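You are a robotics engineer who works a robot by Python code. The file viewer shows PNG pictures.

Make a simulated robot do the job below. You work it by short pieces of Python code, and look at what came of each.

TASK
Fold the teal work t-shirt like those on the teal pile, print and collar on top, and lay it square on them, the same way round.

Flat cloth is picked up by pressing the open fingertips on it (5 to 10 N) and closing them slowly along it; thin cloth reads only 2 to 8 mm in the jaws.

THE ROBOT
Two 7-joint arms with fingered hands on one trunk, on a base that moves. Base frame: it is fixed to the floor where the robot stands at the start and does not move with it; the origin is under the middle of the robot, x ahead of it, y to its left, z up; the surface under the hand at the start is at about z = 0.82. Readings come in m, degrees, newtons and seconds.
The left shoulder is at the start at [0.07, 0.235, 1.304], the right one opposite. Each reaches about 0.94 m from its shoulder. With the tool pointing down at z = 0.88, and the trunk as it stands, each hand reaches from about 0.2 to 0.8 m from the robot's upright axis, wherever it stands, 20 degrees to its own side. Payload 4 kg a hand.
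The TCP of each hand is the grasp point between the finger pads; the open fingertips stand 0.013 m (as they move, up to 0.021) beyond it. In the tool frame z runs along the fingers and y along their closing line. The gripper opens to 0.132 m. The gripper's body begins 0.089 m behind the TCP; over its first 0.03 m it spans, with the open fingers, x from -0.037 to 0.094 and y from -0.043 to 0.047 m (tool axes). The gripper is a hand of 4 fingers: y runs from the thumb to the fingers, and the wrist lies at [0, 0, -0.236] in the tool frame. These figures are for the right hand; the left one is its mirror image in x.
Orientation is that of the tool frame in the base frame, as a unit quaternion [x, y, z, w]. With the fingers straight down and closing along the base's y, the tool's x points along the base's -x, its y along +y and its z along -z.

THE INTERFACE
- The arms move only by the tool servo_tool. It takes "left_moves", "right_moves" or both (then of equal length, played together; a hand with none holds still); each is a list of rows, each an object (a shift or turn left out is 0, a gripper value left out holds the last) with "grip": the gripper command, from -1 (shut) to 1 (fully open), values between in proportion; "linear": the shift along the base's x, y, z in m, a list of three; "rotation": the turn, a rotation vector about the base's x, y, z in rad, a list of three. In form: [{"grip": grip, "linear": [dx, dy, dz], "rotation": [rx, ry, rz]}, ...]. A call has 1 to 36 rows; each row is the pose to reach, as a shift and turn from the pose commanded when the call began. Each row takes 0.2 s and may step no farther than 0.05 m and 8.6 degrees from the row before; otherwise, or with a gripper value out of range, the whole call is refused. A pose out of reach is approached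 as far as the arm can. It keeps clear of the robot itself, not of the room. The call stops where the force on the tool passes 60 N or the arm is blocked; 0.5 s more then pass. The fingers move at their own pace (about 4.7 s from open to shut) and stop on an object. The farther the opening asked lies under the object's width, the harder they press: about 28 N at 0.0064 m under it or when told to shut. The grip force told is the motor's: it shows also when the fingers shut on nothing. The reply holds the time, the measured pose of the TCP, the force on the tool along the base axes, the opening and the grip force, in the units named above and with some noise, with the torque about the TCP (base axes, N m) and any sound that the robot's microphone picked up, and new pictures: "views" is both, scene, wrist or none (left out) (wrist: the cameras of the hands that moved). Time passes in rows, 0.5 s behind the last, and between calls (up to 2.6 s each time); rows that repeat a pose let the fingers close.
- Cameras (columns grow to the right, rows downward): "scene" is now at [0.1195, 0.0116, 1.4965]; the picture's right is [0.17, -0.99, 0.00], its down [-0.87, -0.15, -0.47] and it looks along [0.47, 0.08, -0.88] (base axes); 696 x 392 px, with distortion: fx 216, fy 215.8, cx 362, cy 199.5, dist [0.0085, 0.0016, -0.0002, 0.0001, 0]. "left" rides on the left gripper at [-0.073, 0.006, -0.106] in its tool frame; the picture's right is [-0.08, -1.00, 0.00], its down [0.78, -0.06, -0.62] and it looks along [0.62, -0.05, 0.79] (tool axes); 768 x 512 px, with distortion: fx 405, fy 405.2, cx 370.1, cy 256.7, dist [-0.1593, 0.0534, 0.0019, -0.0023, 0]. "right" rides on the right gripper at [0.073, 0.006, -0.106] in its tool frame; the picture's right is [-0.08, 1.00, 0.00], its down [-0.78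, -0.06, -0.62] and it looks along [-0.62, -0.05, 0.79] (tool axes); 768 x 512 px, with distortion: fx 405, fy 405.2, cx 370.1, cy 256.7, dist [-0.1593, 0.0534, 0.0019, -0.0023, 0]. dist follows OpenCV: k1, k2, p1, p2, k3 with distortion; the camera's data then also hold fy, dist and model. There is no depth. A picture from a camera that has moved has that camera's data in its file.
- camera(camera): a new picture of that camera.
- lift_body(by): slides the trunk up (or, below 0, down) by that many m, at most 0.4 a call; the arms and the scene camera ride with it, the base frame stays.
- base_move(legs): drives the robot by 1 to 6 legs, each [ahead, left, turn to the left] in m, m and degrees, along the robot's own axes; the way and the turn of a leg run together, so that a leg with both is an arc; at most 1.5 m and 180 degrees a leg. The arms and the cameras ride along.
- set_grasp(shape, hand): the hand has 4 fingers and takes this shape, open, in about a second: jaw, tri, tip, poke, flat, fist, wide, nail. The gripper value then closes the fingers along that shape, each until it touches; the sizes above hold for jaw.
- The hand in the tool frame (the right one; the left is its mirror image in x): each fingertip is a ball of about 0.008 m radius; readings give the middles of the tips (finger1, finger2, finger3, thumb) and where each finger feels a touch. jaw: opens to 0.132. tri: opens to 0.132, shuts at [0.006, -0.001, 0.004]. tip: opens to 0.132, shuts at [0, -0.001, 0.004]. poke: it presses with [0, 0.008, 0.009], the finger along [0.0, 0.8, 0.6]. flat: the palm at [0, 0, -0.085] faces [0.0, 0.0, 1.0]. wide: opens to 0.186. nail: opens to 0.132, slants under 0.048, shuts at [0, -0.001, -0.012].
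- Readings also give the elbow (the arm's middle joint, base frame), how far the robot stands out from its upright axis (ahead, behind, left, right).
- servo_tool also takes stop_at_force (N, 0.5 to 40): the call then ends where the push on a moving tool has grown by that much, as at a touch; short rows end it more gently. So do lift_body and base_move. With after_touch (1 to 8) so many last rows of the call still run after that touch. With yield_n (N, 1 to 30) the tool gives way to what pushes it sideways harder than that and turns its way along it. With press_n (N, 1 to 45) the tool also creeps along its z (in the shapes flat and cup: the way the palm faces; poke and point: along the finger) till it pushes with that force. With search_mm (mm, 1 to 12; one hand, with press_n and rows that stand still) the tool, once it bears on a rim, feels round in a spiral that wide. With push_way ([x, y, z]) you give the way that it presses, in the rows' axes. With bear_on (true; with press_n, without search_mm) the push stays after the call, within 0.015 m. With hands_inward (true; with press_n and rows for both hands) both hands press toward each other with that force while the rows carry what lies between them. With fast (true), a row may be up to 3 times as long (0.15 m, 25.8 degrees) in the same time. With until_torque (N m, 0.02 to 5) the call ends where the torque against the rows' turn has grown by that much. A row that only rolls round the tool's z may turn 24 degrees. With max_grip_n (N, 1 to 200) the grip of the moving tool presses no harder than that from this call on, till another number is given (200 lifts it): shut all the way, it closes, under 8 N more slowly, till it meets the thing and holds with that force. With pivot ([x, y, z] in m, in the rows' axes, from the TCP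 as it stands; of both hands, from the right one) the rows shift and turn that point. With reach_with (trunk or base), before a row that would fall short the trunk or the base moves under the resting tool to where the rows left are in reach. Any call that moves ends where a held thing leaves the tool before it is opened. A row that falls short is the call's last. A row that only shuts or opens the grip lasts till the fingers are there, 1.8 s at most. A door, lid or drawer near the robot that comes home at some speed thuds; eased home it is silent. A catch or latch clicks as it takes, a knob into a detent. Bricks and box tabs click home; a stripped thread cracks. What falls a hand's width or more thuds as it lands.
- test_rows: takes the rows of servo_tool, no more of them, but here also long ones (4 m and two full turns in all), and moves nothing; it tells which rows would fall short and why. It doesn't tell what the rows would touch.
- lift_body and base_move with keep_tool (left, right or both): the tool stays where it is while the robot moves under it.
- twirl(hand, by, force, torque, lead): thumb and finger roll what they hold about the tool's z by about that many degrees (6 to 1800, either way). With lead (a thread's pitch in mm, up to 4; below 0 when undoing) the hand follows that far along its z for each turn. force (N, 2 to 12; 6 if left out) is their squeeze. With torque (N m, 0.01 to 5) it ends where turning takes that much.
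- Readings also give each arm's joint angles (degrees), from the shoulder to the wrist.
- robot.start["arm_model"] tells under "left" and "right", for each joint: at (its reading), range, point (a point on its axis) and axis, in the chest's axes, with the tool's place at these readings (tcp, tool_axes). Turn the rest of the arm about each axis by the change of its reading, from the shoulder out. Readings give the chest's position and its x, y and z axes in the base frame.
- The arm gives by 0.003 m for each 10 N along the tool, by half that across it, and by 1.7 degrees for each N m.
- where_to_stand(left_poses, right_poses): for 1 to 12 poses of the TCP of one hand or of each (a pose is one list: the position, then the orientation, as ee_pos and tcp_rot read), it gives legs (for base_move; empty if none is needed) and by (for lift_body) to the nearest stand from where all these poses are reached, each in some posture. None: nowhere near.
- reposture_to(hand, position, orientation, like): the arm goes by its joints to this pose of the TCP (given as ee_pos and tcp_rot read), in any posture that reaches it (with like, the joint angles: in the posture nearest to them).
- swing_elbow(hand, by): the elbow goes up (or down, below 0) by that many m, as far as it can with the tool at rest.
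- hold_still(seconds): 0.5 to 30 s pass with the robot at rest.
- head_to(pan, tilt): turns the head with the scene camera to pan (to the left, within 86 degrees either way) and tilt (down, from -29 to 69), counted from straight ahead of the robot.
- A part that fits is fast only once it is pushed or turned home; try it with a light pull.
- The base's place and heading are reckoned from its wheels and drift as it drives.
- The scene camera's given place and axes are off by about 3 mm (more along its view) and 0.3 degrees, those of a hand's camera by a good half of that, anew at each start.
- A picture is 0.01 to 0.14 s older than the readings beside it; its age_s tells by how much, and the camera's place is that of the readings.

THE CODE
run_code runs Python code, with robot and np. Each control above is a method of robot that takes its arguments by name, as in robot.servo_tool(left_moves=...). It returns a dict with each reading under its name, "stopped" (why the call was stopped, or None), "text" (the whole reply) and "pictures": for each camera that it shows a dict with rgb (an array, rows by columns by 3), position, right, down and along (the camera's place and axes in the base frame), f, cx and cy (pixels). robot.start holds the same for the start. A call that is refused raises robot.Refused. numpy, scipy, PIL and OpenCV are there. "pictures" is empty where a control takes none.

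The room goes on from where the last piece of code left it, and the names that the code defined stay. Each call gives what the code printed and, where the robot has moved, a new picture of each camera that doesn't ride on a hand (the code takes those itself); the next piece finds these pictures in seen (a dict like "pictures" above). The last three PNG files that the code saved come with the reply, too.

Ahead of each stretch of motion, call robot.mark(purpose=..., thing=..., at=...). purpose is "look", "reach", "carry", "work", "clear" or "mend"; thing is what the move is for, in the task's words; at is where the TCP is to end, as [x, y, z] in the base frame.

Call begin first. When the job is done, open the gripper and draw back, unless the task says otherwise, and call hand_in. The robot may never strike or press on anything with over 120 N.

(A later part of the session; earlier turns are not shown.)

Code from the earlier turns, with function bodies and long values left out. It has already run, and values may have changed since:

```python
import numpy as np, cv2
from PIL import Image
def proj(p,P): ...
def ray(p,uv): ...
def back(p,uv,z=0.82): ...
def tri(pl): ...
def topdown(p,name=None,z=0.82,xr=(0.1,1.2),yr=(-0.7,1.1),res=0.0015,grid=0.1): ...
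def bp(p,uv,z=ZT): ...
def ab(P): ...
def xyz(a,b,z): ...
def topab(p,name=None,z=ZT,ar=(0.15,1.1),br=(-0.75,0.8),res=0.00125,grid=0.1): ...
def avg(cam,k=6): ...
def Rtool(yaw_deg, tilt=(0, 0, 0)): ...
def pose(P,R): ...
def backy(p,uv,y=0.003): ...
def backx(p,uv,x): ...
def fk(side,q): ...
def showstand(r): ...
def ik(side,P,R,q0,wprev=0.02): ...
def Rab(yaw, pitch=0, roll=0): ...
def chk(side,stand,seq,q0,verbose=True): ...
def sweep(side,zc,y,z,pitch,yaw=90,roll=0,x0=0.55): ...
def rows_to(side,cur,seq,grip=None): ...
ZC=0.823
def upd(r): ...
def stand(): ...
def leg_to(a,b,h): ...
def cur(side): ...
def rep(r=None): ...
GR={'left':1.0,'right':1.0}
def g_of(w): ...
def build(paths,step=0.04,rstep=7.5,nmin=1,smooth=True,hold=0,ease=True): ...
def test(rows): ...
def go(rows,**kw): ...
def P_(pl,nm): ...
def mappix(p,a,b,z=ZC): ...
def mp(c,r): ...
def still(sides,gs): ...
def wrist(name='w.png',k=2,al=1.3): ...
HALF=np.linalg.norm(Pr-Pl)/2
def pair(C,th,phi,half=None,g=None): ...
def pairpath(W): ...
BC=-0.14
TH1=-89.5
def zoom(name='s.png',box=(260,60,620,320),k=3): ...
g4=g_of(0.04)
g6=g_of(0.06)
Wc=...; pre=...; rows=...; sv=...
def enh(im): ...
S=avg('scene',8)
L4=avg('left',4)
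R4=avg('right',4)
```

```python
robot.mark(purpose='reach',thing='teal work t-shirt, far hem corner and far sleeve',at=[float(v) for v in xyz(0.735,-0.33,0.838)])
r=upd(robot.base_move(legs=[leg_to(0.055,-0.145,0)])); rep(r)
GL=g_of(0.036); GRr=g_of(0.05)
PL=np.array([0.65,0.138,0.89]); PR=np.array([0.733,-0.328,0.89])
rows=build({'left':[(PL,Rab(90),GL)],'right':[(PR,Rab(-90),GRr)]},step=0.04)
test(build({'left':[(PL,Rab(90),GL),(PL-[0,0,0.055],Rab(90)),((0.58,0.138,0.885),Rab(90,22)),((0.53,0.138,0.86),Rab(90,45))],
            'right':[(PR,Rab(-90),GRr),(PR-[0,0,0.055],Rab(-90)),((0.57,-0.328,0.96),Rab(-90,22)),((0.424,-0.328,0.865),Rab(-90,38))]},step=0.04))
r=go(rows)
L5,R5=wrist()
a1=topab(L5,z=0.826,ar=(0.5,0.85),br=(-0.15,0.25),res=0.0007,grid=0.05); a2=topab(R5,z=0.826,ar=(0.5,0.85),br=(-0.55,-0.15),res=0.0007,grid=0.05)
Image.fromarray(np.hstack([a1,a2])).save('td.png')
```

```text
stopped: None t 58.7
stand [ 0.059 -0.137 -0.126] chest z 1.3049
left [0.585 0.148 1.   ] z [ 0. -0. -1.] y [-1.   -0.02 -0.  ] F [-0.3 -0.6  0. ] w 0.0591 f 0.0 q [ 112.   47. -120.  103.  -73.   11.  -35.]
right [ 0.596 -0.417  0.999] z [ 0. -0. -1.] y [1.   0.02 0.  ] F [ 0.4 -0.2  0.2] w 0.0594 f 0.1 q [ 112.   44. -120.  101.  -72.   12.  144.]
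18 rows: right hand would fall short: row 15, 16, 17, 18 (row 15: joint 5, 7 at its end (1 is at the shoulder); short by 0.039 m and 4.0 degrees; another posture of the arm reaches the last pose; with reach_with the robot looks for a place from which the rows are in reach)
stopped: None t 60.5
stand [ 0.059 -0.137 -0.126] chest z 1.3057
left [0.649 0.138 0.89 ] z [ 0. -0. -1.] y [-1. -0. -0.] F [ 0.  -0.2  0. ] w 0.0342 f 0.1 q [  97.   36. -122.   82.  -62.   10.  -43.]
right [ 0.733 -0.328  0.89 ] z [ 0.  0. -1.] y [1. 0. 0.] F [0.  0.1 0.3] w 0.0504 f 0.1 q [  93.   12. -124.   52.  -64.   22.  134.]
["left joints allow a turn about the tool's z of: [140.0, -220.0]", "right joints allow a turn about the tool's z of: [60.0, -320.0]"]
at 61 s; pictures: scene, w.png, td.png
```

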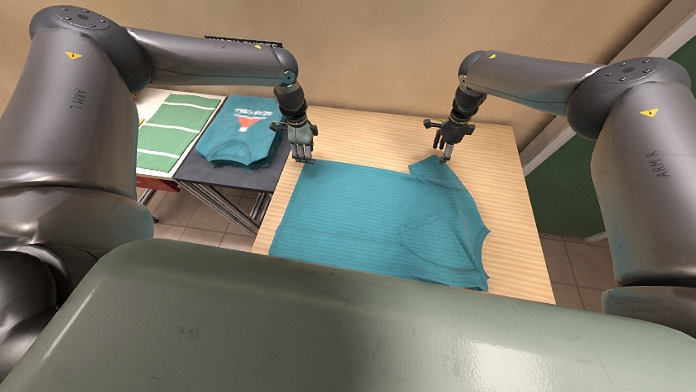

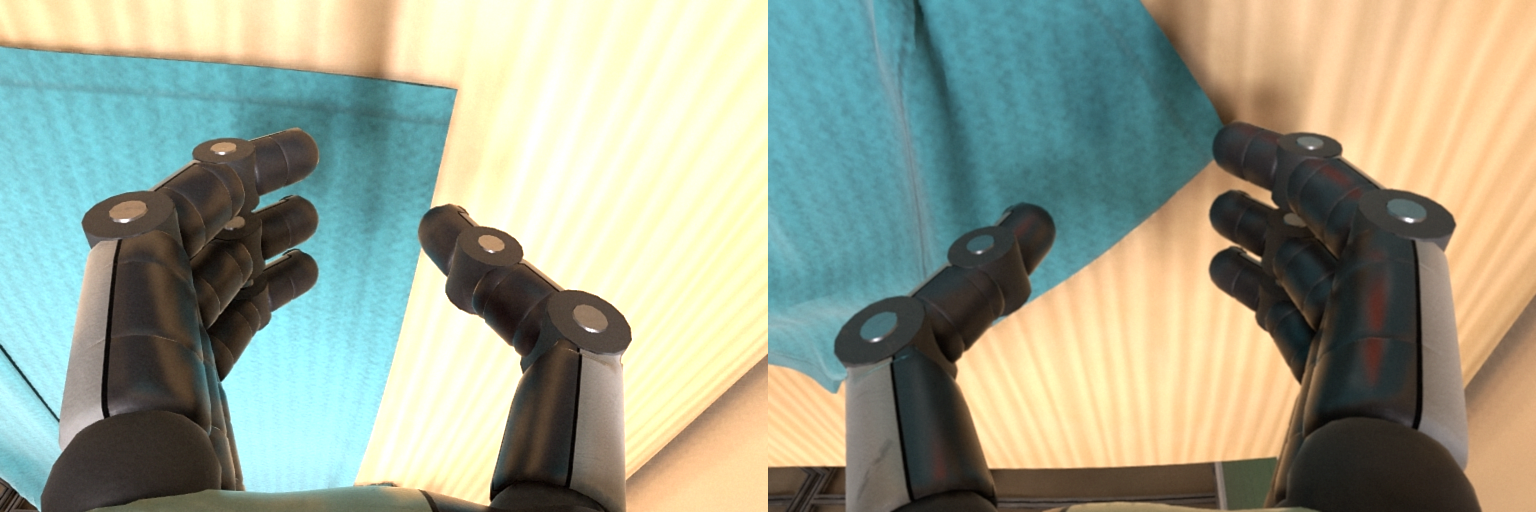

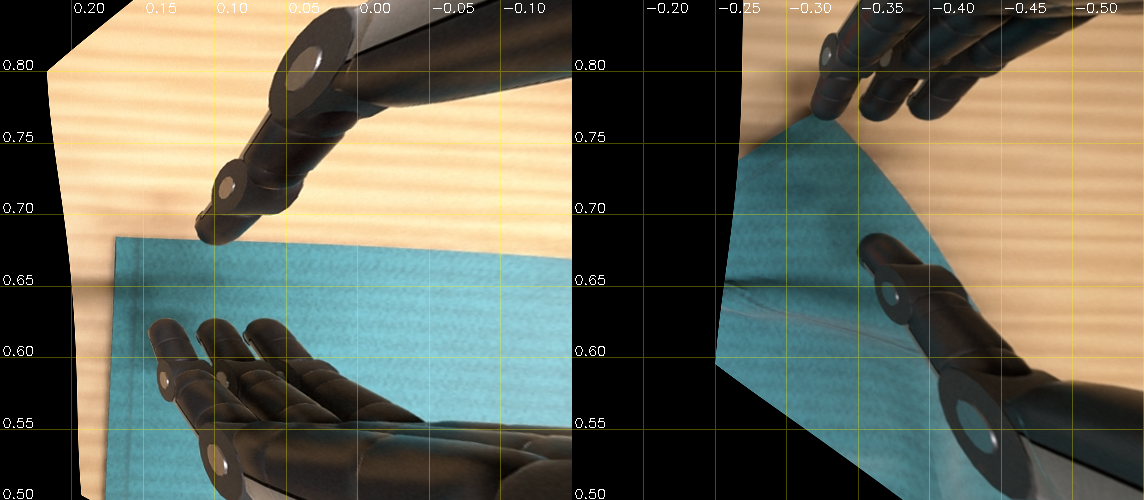

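```python
def arc2(pmid,pend,yawR=-90,pendL=45,aRend=0.436):
    L=[];R=[]
    FL,FR=0.579,0.570
    for al in (20,50,90,125,150,165):
        f=al/165
        rl=0.057; rr=(0.135 if al>20 else 0.13)
        all_=20+(al-20)*(150-20)/(165-20)
        pr=np.interp(al,[20,90,165],[3,pmid,pend])
        L.append(((FL+rl*np.cos(np.radians(all_)),0.136,0.832+rl*np.sin(np.radians(all_))),Rab(90,pendL*f)))
        R.append(((FR+rr*np.cos(np.radians(al)),-0.322,0.832+rr*0.92*np.sin(np.radians(al))),Rab(yawR,pr)))
    return {'left':L,'right':R}
for pm,pe in [(10,15),(15,25),(30,35),(40,45),(45,55),(5,35),(0,20)]:
    p=arc2(pm,pe)
    p['left']=[((0.651,0.136,0.838),Rab(90))]+p['left']; p['right']=[((0.718,-0.322,0.838),Rab(-90))]+p['right']
    print(pm,pe,end=' '); test(build(p,step=0.025,rstep=6))
```

```text
10 15 19 rows: right hand would fall short: row 16, 17, 18 (row 16: joint 5, 7 at its end (1 is at the shoulder); short by 0.024 m and 1.0 degrees; another posture of the arm reaches the last pose; with reach_with the robot looks for a place from which the rows are in reach)
15 25 19 rows: right hand would fall short: row 15, 16, 17, 18, 19 (row 15: joint 5, 7 at its end (1 is at the shoulder); short by 0.025 m and 2.0 degrees; another posture of the arm reaches the last pose; with reach_with the robot looks for a place from which the rows are in reach)
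30 35 19 rows: right hand would fall short: row 13, 14, 15, 16, 17, 18 (row 13: joint 5, 7 at its end (1 is at the shoulder); short by 0.013 m and 0.0 degrees; another posture of the arm reaches the last pose; with reach_with the robot looks for a place from which the rows are in reach)
40 45 19 rows: right hand would fall short: row 13, 14, 15, 16, 17 (row 13: joint 5, 7 at its end (1 is at the shoulder); short by 0.013 m and 1.0 degrees; another posture of the arm reaches the last pose; with reach_with the robot looks for a place from which the rows are in reach)
45 55 19 rows: right hand would fall short: row 13, 14 (row 13: joint 5, 7 at its end (1 is at the shoulder); short by 0.01 m and 1.0 degrees; another posture of the arm reaches the last pose; with reach_with the robot looks for a place from which the rows are in reach)
5 35 19 rows: right hand would fall short: row 15, 16, 17, 18, 19 (row 15: joint 5, 7 at its end (1 is at the shoulder); short by 0.02 m and 4.0 degrees; another posture of the arm reaches the last pose; with reach_with the robot looks for a place from which the rows are in reach)
0 20 19 rows: right hand would fall short: row 16, 17, 18, 19 (row 16: joint 5, 7 at its end (1 is at the shoulder); short by 0.012 m and 2.0 degrees; another posture of the arm reaches the last pose; with reach_with the robot looks for a place from which the rows are in reach)
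at 61 s; pictures: scene
```

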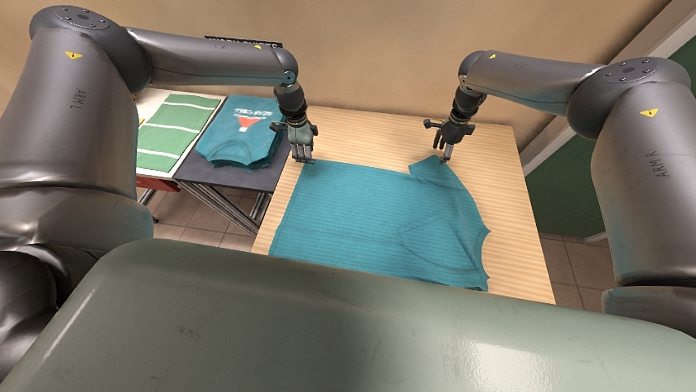

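```python
def arc2(pmid,pend,roll,dy,pendL=45):
    L=[];R=[]
    FL,FR=0.579,0.570
    for al in (20,50,90,125,150,165):
        f=al/165
        rl=0.057; rr=(0.135 if al>20 else 0.13)
        all_=20+(al-20)*(150-20)/(165-20)
        pr=np.interp(al,[20,90,165],[3,pmid,pend]); ro=np.interp(al,[20,110,165],[0,roll,roll]); yy=np.interp(al,[20,110,165],[0,dy,dy])
        L.append(((FL+rl*np.cos(np.radians(all_)),0.136,0.832+rl*np.sin(np.radians(all_))),Rab(90,pendL*f)))
        R.append(((FR+rr*np.cos(np.radians(al)),-0.322,0.832+rr*0.92*np.sin(np.radians(al))),Rab(-90+yy,pr,ro)))
    return {'left':L,'right':R}
for a_ in [(45,55,8,0),(45,50,12,0),(40,45,15,0),(45,50,8,5),(35,45,10,8),(25,35,15,0),(20,30,12,8),(50,55,5,5),(50,50,0,10)]:
    p=arc2(*a_)
    p['left']=[((0.651,0.136,0.838),Rab(90))]+p['left']; p['right']=[((0.718,-0.322,0.838),Rab(-90))]+p['right']
    print(a_,end=' '); test(build(p,step=0.025,rstep=6))
```

```text
(45, 55, 8, 0) 19 rows: right hand would fall short: row 14 (row 14: the arm can't take that pose from this posture; short by 0.008 m and 0.0 degrees; another posture of the arm reaches the last pose; with reach_with the robot looks for a place from which the rows are in reach)
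(45, 50, 12, 0) 20 rows: every row is in reach
(40, 45, 15, 0) 19 rows: every row is in reach
(45, 50, 8, 5) 19 rows: right hand would fall short: row 15 (row 15: joint 4 at its end (1 is at the shoulder); short by 0.02 m and 1.0 degrees; another posture of the arm reaches the last pose; with reach_with the robot looks for a place from which the rows are in reach)
(35, 45, 10, 8) 19 rows: every row is in reach
(25, 35, 15, 0) 19 rows: every row is in reach
(20, 30, 12, 8) 19 rows: every row is in reach
(50, 55, 5, 5) 20 rows: right hand would fall short: row 19, 20 (row 19: joint 3, 7 at its end (1 is at the shoulder); short by 0.026 m and 1.0 degrees; another posture of the arm reaches the last pose; with reach_with the robot looks for a place from which the rows are in reach)
(50, 50, 0, 10) 20 rows: every row is in reach
at 61 s; pictures: scene
```

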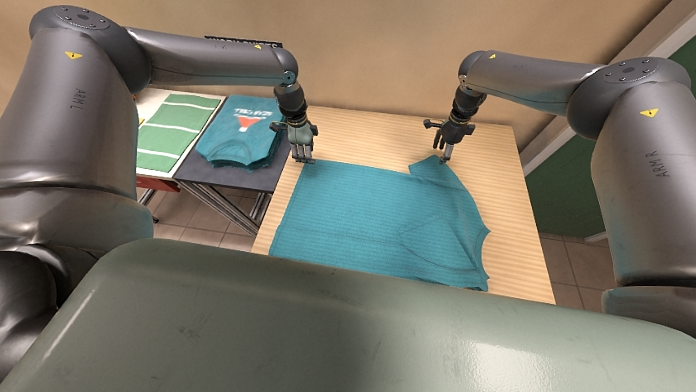

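```python
r=go(build({'left':[((0.651,0.136,0.841),Rab(90))],'right':[((0.718,-0.322,0.841),Rab(-90))]},step=0.025))
def pinch_rows(spec,npress=6,nclose=7,nend=4):
    """spec: side -> (opening now, shift in table axes while closing)"""
    out={}
    for s,(w0,sh) in spec.items():
        rows=[{'grip':GR[s],'linear':[0,0,0],'rotation':[0,0,0]}]*npress
        for i in range(1,nclose+1):
            w=w0-(w0-0.004)*i/nclose; f=i/nclose
            rows.append({'grip':(g_of(w) if w>0.0125 else -1.0),'linear':[float(v) for v in xyz(sh[0]*f,sh[1]*f,0)],'rotation':[0,0,0]})
        rows+=[dict(rows[-1],grip=-1.0)]*nend
        out[s+'_moves']=rows
    return out
r=go(pinch_rows({'left':(0.035,(-0.013,0)),'right':(0.05,(-0.02,0))}),press_n=6)
print([l for l in r['text'].split('\n') if 'touch' in l or 'fingertips' in l or 'mean' in l])
L5,R5=wrist(); S=zoom(box=(240,80,520,300),k=4)
```

```text
stopped: None t 62.4
stand [ 0.059 -0.137 -0.126] chest z 1.3056
left [0.651 0.137 0.841] z [-0.  0. -1.] y [-1. -0.  0.] F [ 0.3 -0.1  0.1] w 0.0353 f 0.0 q [  92.   33. -123.   76.  -59.    8.  -45.]
right [ 0.717 -0.322  0.842] z [ 0.  0. -1.] y [1. 0. 0.] F [0.1 0.  0.5] w 0.0504 f 0.1 q [  88.   13. -123.   53.  -60.   18.  135.]
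["left joints allow a turn about the tool's z of: [140.0, -230.0]", "right joints allow a turn about the tool's z of: [60.0, -320.0]"]
stopped: None t 66.5
stand [ 0.059 -0.137 -0.126] chest z 1.3058
left [0.639 0.136 0.835] z [ 0.  0. -1.] y [-1.  0. -0.] F [ 1.2 -1.   7.6] w 0.0 f 28.5 q [  91.   34. -123.   79.  -58.    6.  -44.]
right [ 0.699 -0.322  0.839] z [ 0.01  0.   -1.  ] y [ 1.   -0.    0.01] F [ 1.4 -0.6  8.8] w 0.0034 f 28.1 q [  88.   17. -121.   60.  -60.   13.  138.]
["left joints allow a turn about the tool's z of: [140.0, -230.0]", "right joints allow a turn about the tool's z of: [50.0, -320.0]"]
['left_mean force: [1.77, 0.13, 7.64]', 'left_fingertips: [[-0.0231, -0.0058, -0.0011], [0.0001, 0.0126, 0.0049], [0.0231, -0.0038, 0.0001], [0.0004, 0.0034, -0.0026]]', 'right_mean force: [1.45, 0.32, 8.1]', 'right_fingertips: [[0.0227, -0.0023, 0.0006], [-0.0003, 0.0159, 0.0056], [-0.0231, -0.0018, 0.0002], [0.0004, -0.0016, -0.001]]']
at 67 s; pictures: scene, w.png, s.png
```

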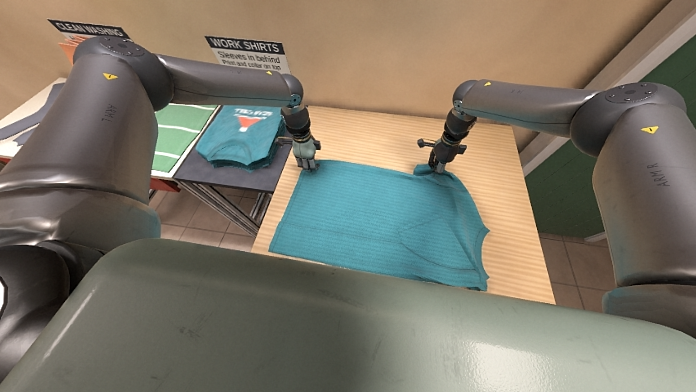

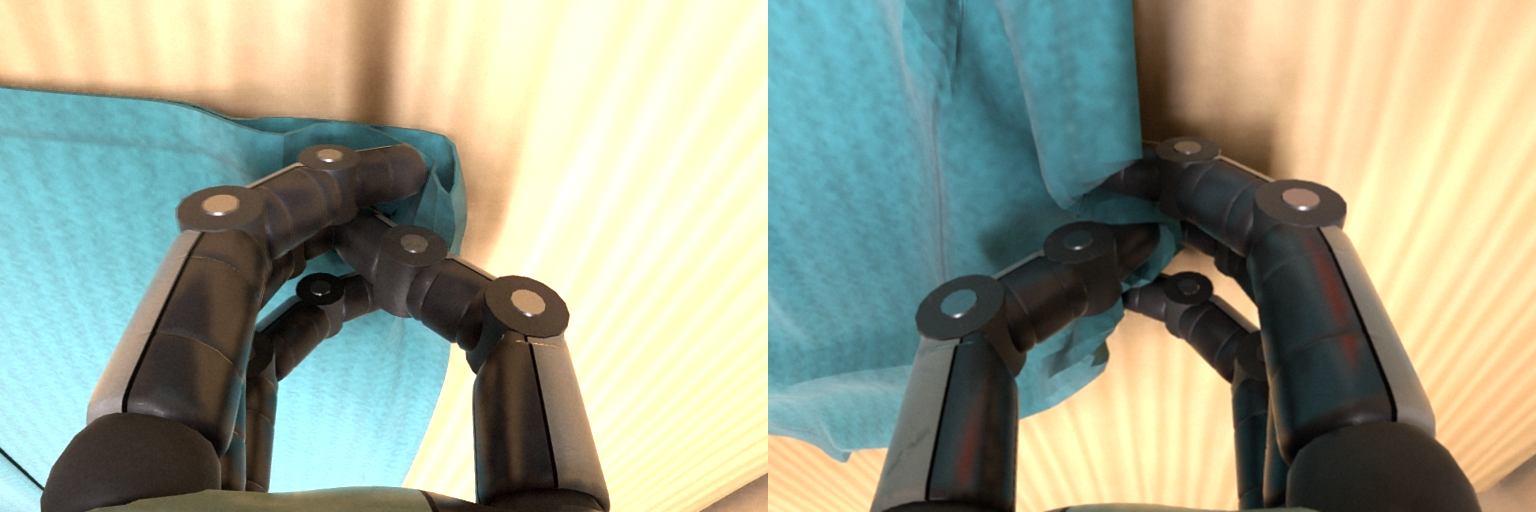

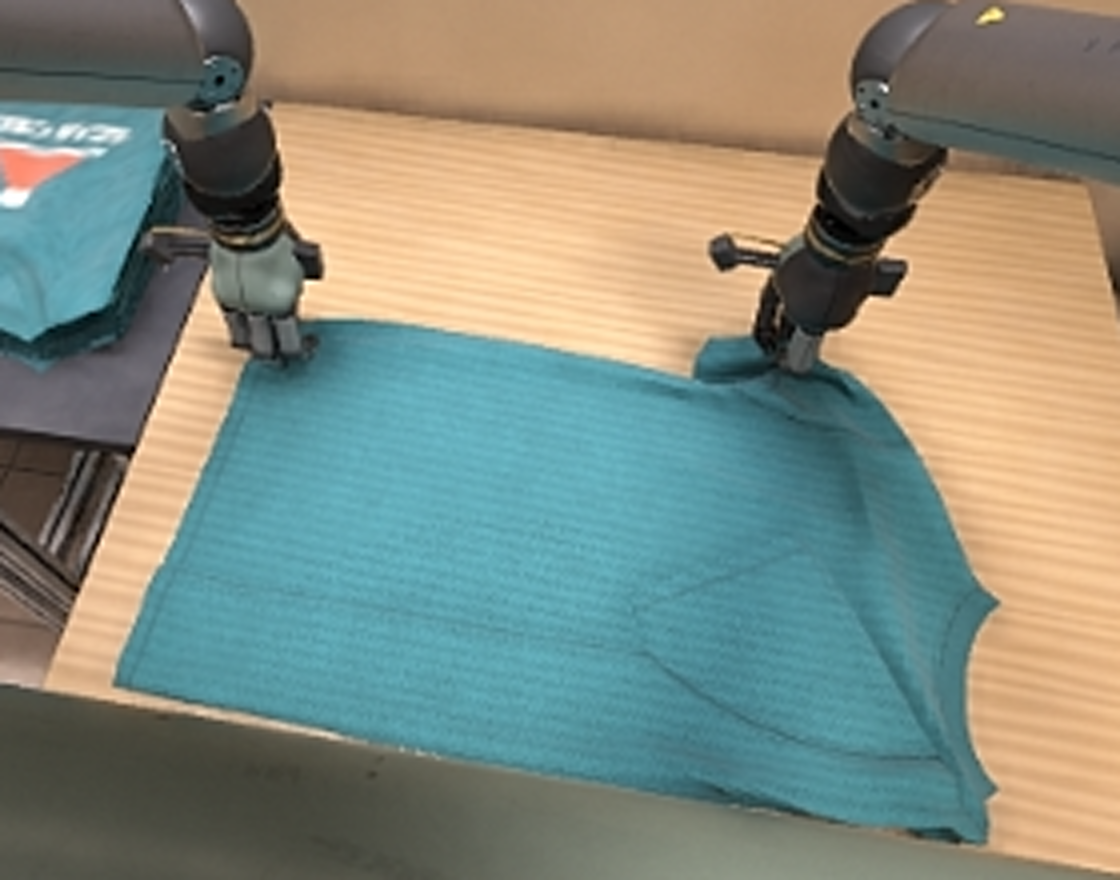

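```python
robot.mark(purpose='work',thing='teal work t-shirt: fold the second side and sleeve in',at=[float(v) for v in xyz(0.44,-0.322,0.865)])
r=go(build({'left':[((0.628,0.136,0.862),Rab(90,5))],'right':[((0.688,-0.322,0.885),Rab(-90,8))]},step=0.015))
print([l for l in r['text'].split('\n') if 'touch' in l or 'fingertips' in l or 'mean' in l])
L5,R5=wrist(); S=zoom(box=(240,80,520,300),k=4)
```

```text
stopped: None t 68.5
stand [ 0.059 -0.137 -0.126] chest z 1.3056
left [0.627 0.136 0.859] z [ 0.08 -0.   -1.  ] y [-1.    0.01 -0.08] F [-0.1 -0.2  0.3] w 0.0 f 28.1 q [  94.   40. -122.   90.  -58.   -0.  -40.]
right [ 0.686 -0.321  0.882] z [ 0.13 -0.01 -0.99] y [0.99 0.   0.13] F [-0.2 -0.  -0.1] w 0.0 f 28.4 q [  93.   25. -117.   79.  -61.    1.  145.]
["left joints allow a turn about the tool's z of: [140.0, -220.0]", "right joints allow a turn about the tool's z of: [30.0, -330.0]"]
['left_fingertips: [[-0.0226, -0.0077, -0.0015], [-0.0002, 0.0127, 0.0075], [0.024, -0.0076, -0.001], [0.0004, 0.0037, -0.0019]]', 'right_fingertips: [[0.0236, -0.0059, -0.001], [-0.0002, 0.0173, 0.0078], [-0.0226, -0.0053, -0.0014], [-0.0004, 0.003, -0.0018]]']
at 69 s; pictures: scene, w.png, s.png
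```

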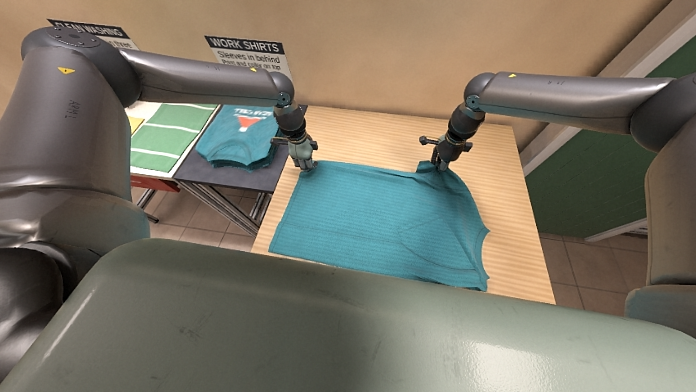

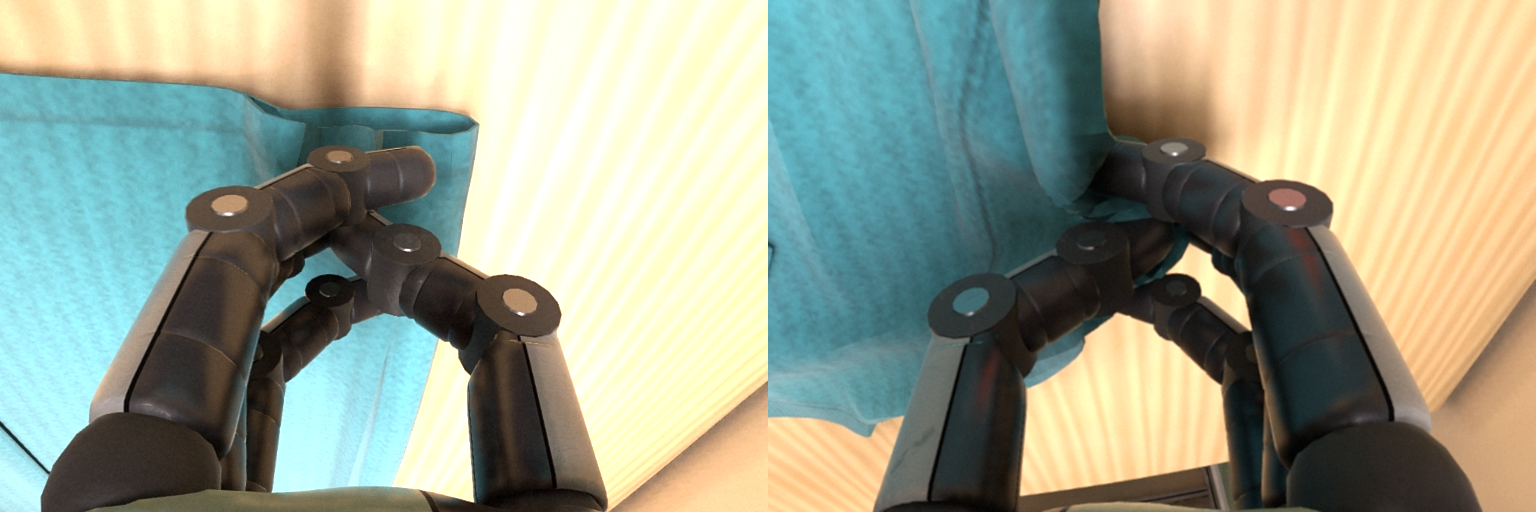

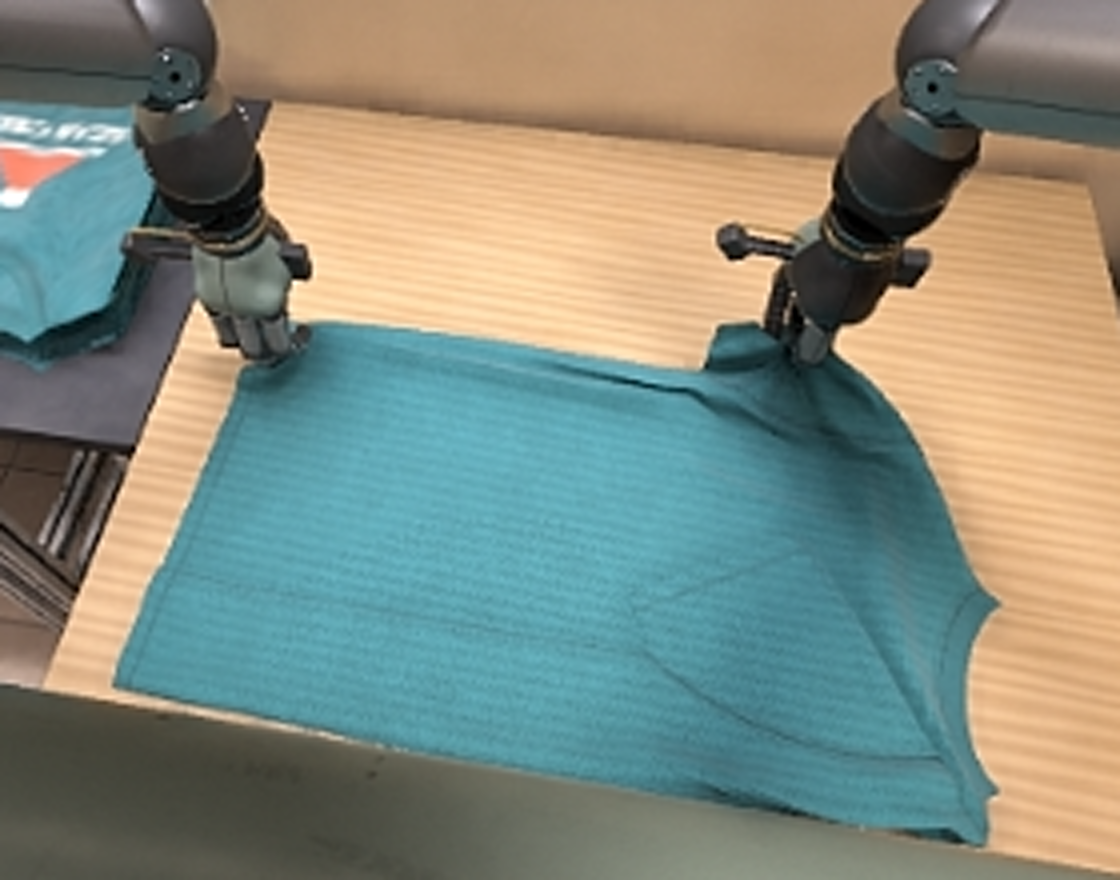

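```python
L5=avg('left',6)
Image.fromarray(cv2.resize(enh(L5['rgb'])[60:360,200:520],None,fx=3.5,fy=3.5,interpolation=cv2.INTER_CUBIC)).save('l.png')
S=avg('scene',8)
Image.fromarray(enh(topab(S,z=0.826,ar=(0.25,0.85),br=(-0.56,0.24),res=0.0007,grid=0.05))).save('td.png')
topab(L5,'td2.png',z=0.826,ar=(0.5,0.75),br=(-0.05,0.25),res=0.0004,grid=0.05)
```

```text
at 69 s; pictures: l.png, td.png, td2.png
```

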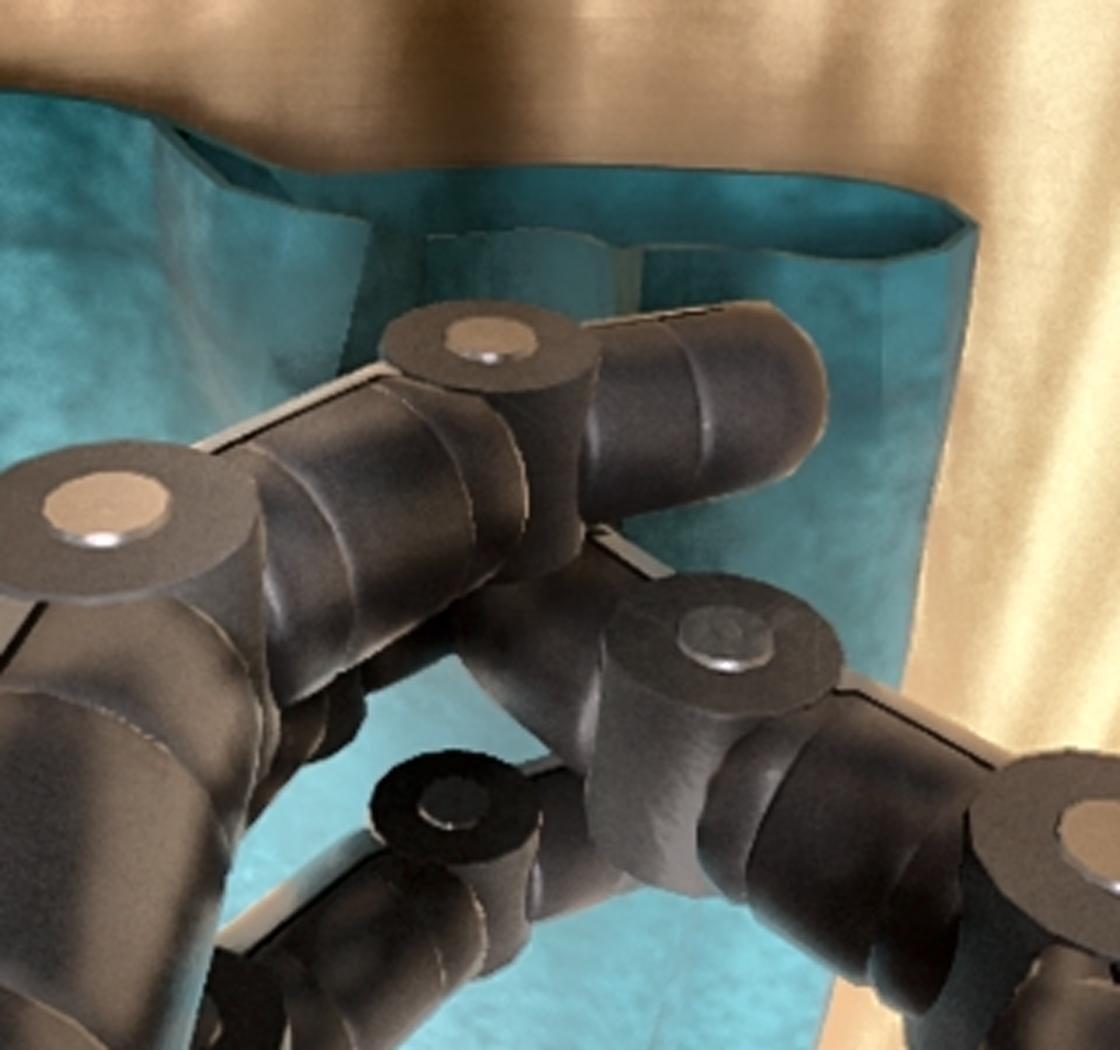

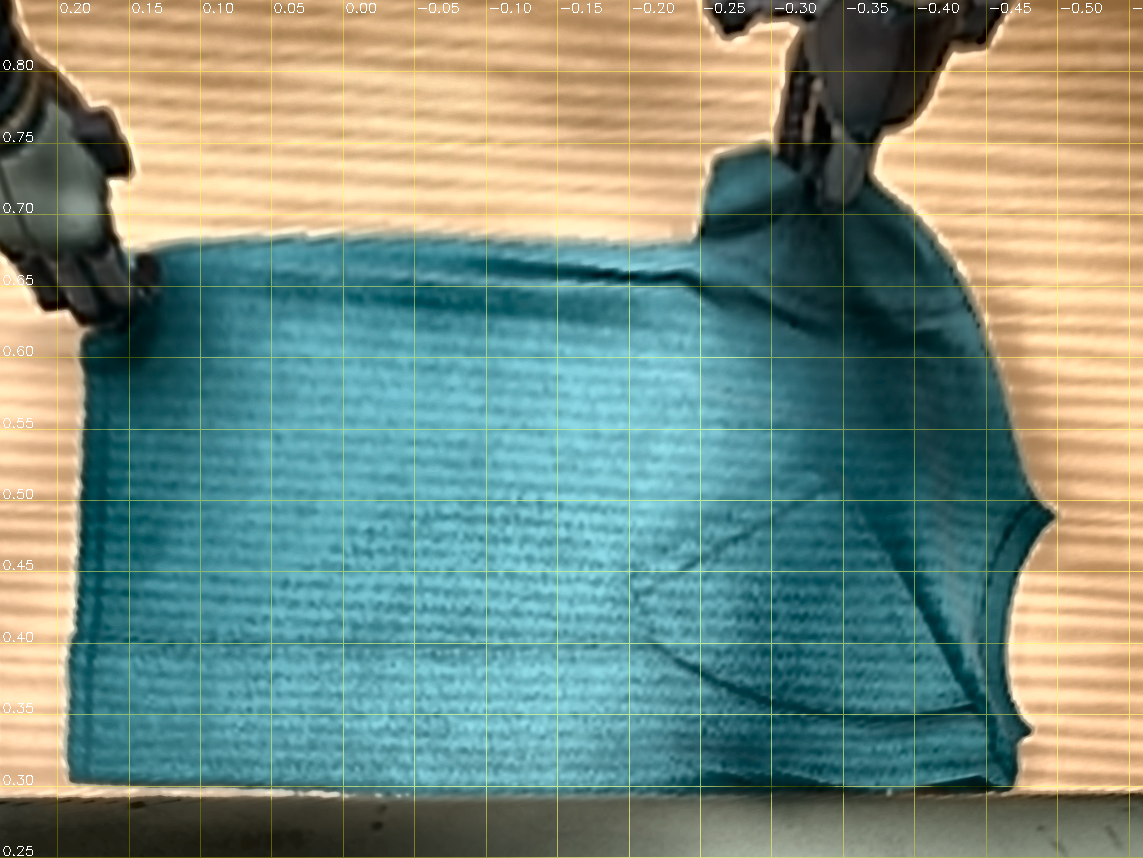

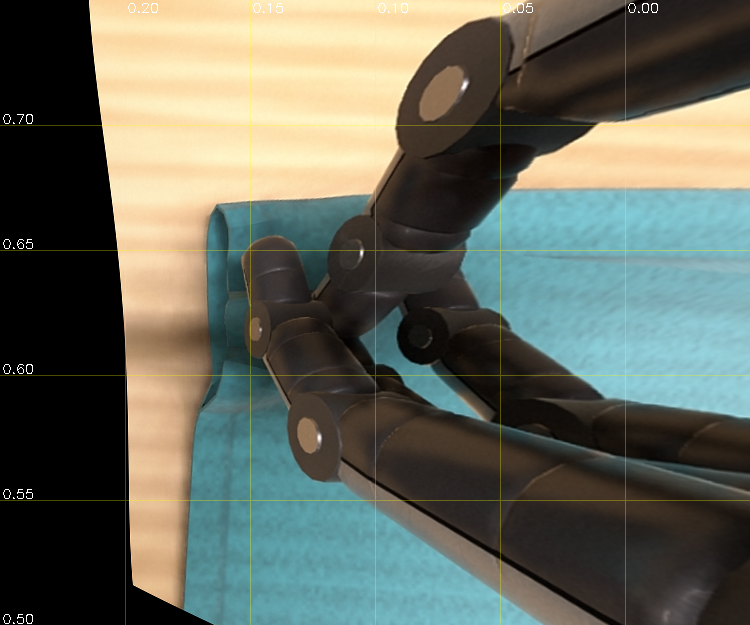

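```python
robot.mark(purpose='mend',thing='teal work t-shirt: pinch the far hem corner again',at=[float(v) for v in xyz(0.61,0.128,0.837)])
gw=g_of(0.058)
rows=build({'left':[((0.627,0.128,0.862),Rab(90,-1.5),gw)]},nmin=2)
rows['left_moves']=[dict(x,grip=gw) for x in rows['left_moves']]; rows['left_moves']+=[rows['left_moves'][-1]]*2
r=go(rows)
L5=avg('left',3); Image.fromarray(L5['rgb']).save('l.png')
topab(L5,'td2.png',z=0.826,ar=(0.5,0.75),br=(-0.05,0.25),res=0.0004,grid=0.05)
print([l for l in r['text'].split('\n') if 'fingertips' in l])
```

```text
stopped: None t 70.4
stand [ 0.059 -0.137 -0.126] chest z 1.3056
left [0.627 0.128 0.862] z [-0.02 -0.   -1.  ] y [-1.   -0.    0.02] F [-0.  -0.3  0.5] w 0.0574 f 0.0 q [  94.   36. -121.   84.  -62.    7.  -41.]
right [ 0.686 -0.322  0.881] z [ 0.13 -0.01 -0.99] y [0.99 0.   0.13] F [-0.1 -0.3 -0.2] w 0.0 f 27.9 q [  93.   25. -117.   79.  -61.    1.  145.]
["left joints allow a turn about the tool's z of: [140.0, -220.0]"]
['left_fingertips: [[-0.0223, 0.0371, 0.0051], [0.0, 0.0372, 0.0061], [0.023, 0.0366, 0.0045], [0.0006, -0.0385, 0.0039]]', 'right_fingertips: [[0.0226, -0.0076, -0.0003], [0.0, 0.0169, 0.0094], [-0.0228, -0.0072, -0.0015], [-0.0006, 0.0043, -0.0033]]']
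at 70 s; pictures: scene, l.png, td2.png
```

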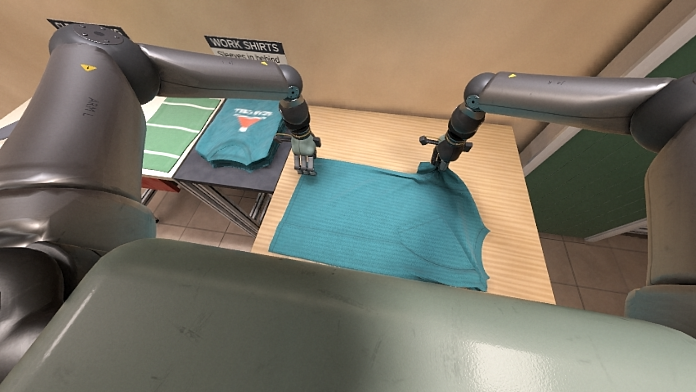

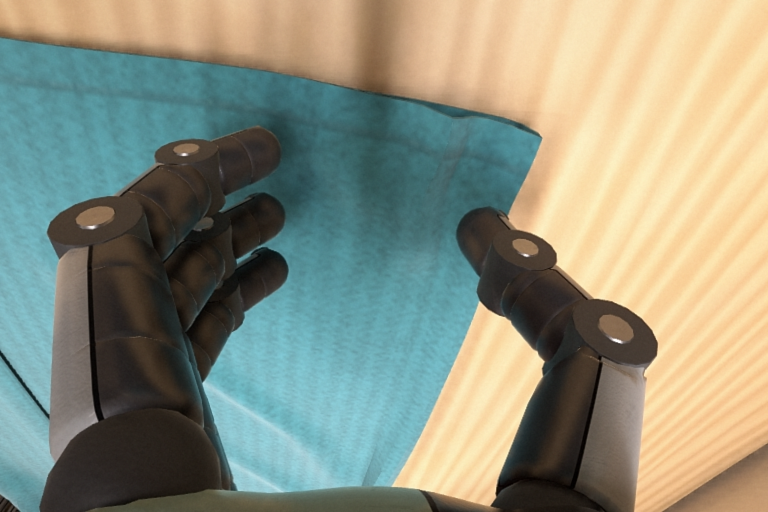

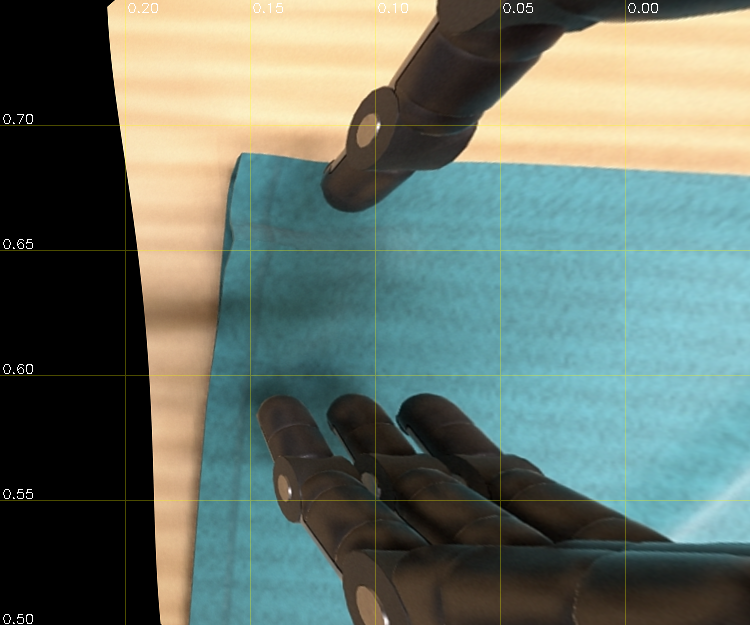

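```python
r=go(build({'left':[((0.639,0.126,0.84),Rab(90,-1.5))]},step=0.015))
r=go(pinch_rows({'left':(0.058,(-0.018,0))},npress=6,nclose=14,nend=4),press_n=7,max_grip_n=16)
print([l for l in r['text'].split('\n') if 'touch' in l or 'fingertips' in l or 'mean' in l])
L5,R5=wrist()
```

```text
stopped: None t 71.4
stand [ 0.059 -0.137 -0.126] chest z 1.3056
left [0.639 0.127 0.84 ] z [-0.03 -0.   -1.  ] y [-1.   -0.01  0.03] F [ 0.3 -0.3  0.4] w 0.0574 f 0.0 q [  91.   33. -122.   78.  -60.    8.  -43.]
right [ 0.686 -0.321  0.882] z [ 0.13 -0.01 -0.99] y [0.99 0.   0.13] F [-0.2 -0.1  0.3] w 0.0 f 27.6 q [  93.   25. -117.   79.  -61.    1.  145.]
["left joints allow a turn about the tool's z of: [140.0, -230.0]"]
stopped: None t 76.7
stand [ 0.059 -0.137 -0.126] chest z 1.3059
left [0.623 0.126 0.834] z [-0.03 -0.   -1.  ] y [-1.   -0.    0.03] F [ 1.3 -0.   8.4] w 0.0095 f 15.9 q [  90.   35. -121.   82.  -60.    6.  -42.]
right [ 0.686 -0.322  0.882] z [ 0.13 -0.01 -0.99] y [0.99 0.   0.13] F [-0.2 -0.   0.1] w 0.0 f 27.5 q [  93.   25. -117.   79.  -61.    1.  145.]
["left joints allow a turn about the tool's z of: [140.0, -220.0]"]
['left_mean force: [1.17, 0.26, 7.23]', 'left_fingertips: [[-0.0232, 0.0097, 0.0027], [-0.0004, 0.0118, 0.0042], [0.0228, 0.0088, 0.0039], [0.0002, -0.007, -0.0003]]', 'right_mean force: [-0.11, -0.12, -0.02]', 'right_fingertips: [[0.0231, -0.0084, -0.0013], [0.0, 0.0169, 0.0094], [-0.0234, -0.0076, -0.0013], [-0.0006, 0.0043, -0.0033]]']
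at 77 s; pictures: scene, w.png
```

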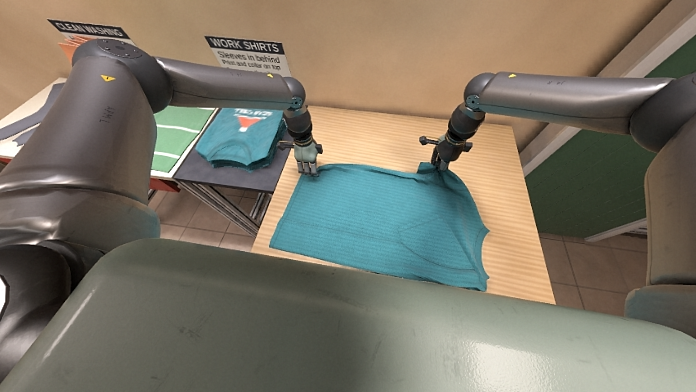

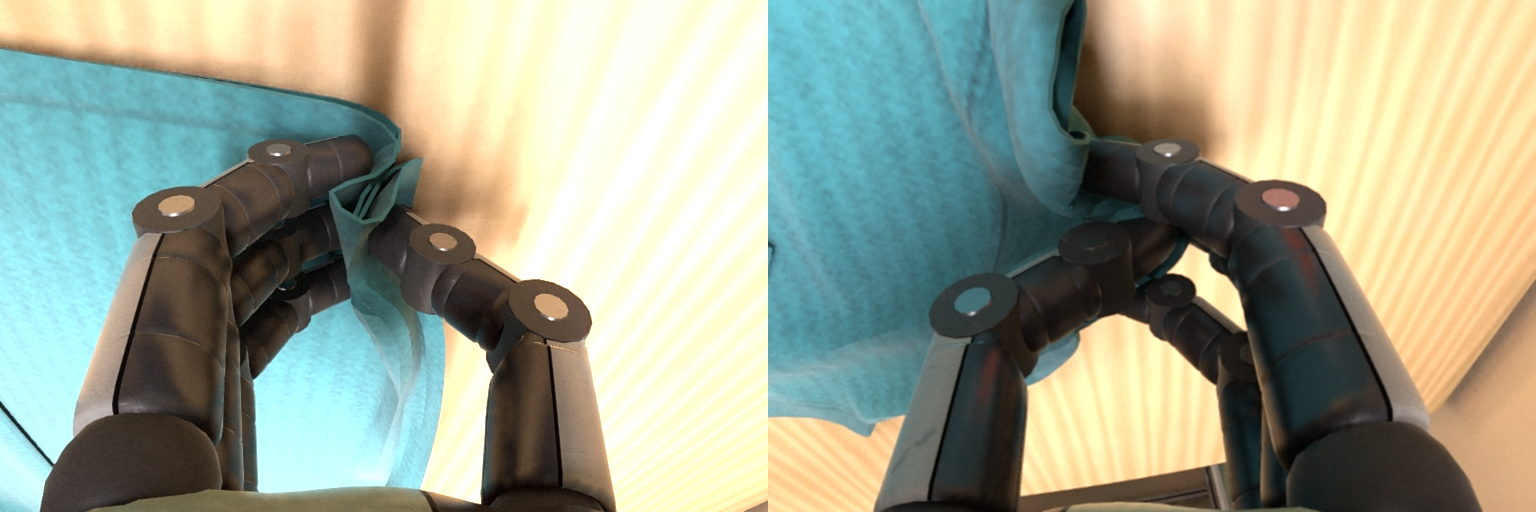

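```python
robot.mark(purpose='work',thing='teal work t-shirt: fold the second side and sleeve in',at=[float(v) for v in xyz(0.445,-0.322,0.868)])
L=[((0.612,0.127,0.858),Rab(90,10)),((0.595,0.128,0.87),Rab(90,25)),((0.575,0.129,0.87),Rab(90,40)),((0.563,0.13,0.866),Rab(90,50)),((0.558,0.13,0.864),Rab(90,55))]
R=[((0.655,-0.322,0.925),Rab(-90,20,5)),((0.575,-0.322,0.95),Rab(-90,40,12)),((0.495,-0.322,0.928),Rab(-90,42,15)),((0.458,-0.322,0.89),Rab(-90,44,15)),((0.445,-0.322,0.87),Rab(-90,45,15))]
rows=build({'left':L,'right':R},step=0.022,rstep=6)
if test(rows):
    r=go(rows); L5,R5=wrist(); S=zoom(box=(240,80,520,300),k=4)
    Image.fromarray(enh(topab(S,z=0.828,ar=(0.25,0.85),br=(-0.56,0.24),res=0.0007,grid=0.05))).save('td.png')
```

```text
15 rows: every row is in reach
stopped: None t 80.5
stand [ 0.059 -0.137 -0.126] chest z 1.3048
left [0.556 0.13  0.86 ] z [ 0.82  0.   -0.58] y [-0.58  0.   -0.82] F [ 0.4  0.4 -0.7] w 0.0039 f 16.1 q [  61.   62. -128.  122.   50.  -54. -114.]
right [ 0.445 -0.322  0.869] z [ 0.71  0.19 -0.68] y [ 0.71 -0.18  0.68] F [-0.5 -0.3  0.1] w 0.0 f 27.8 q [  47.   61. -124.  137.   59.  -52.   60.]
["left joints allow a turn about the tool's z of: [60.0, -300.0]", "right joints allow a turn about the tool's z of: [110.0, -230.0]"]
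at 81 s; pictures: scene, w.png, s.png, td.png
```

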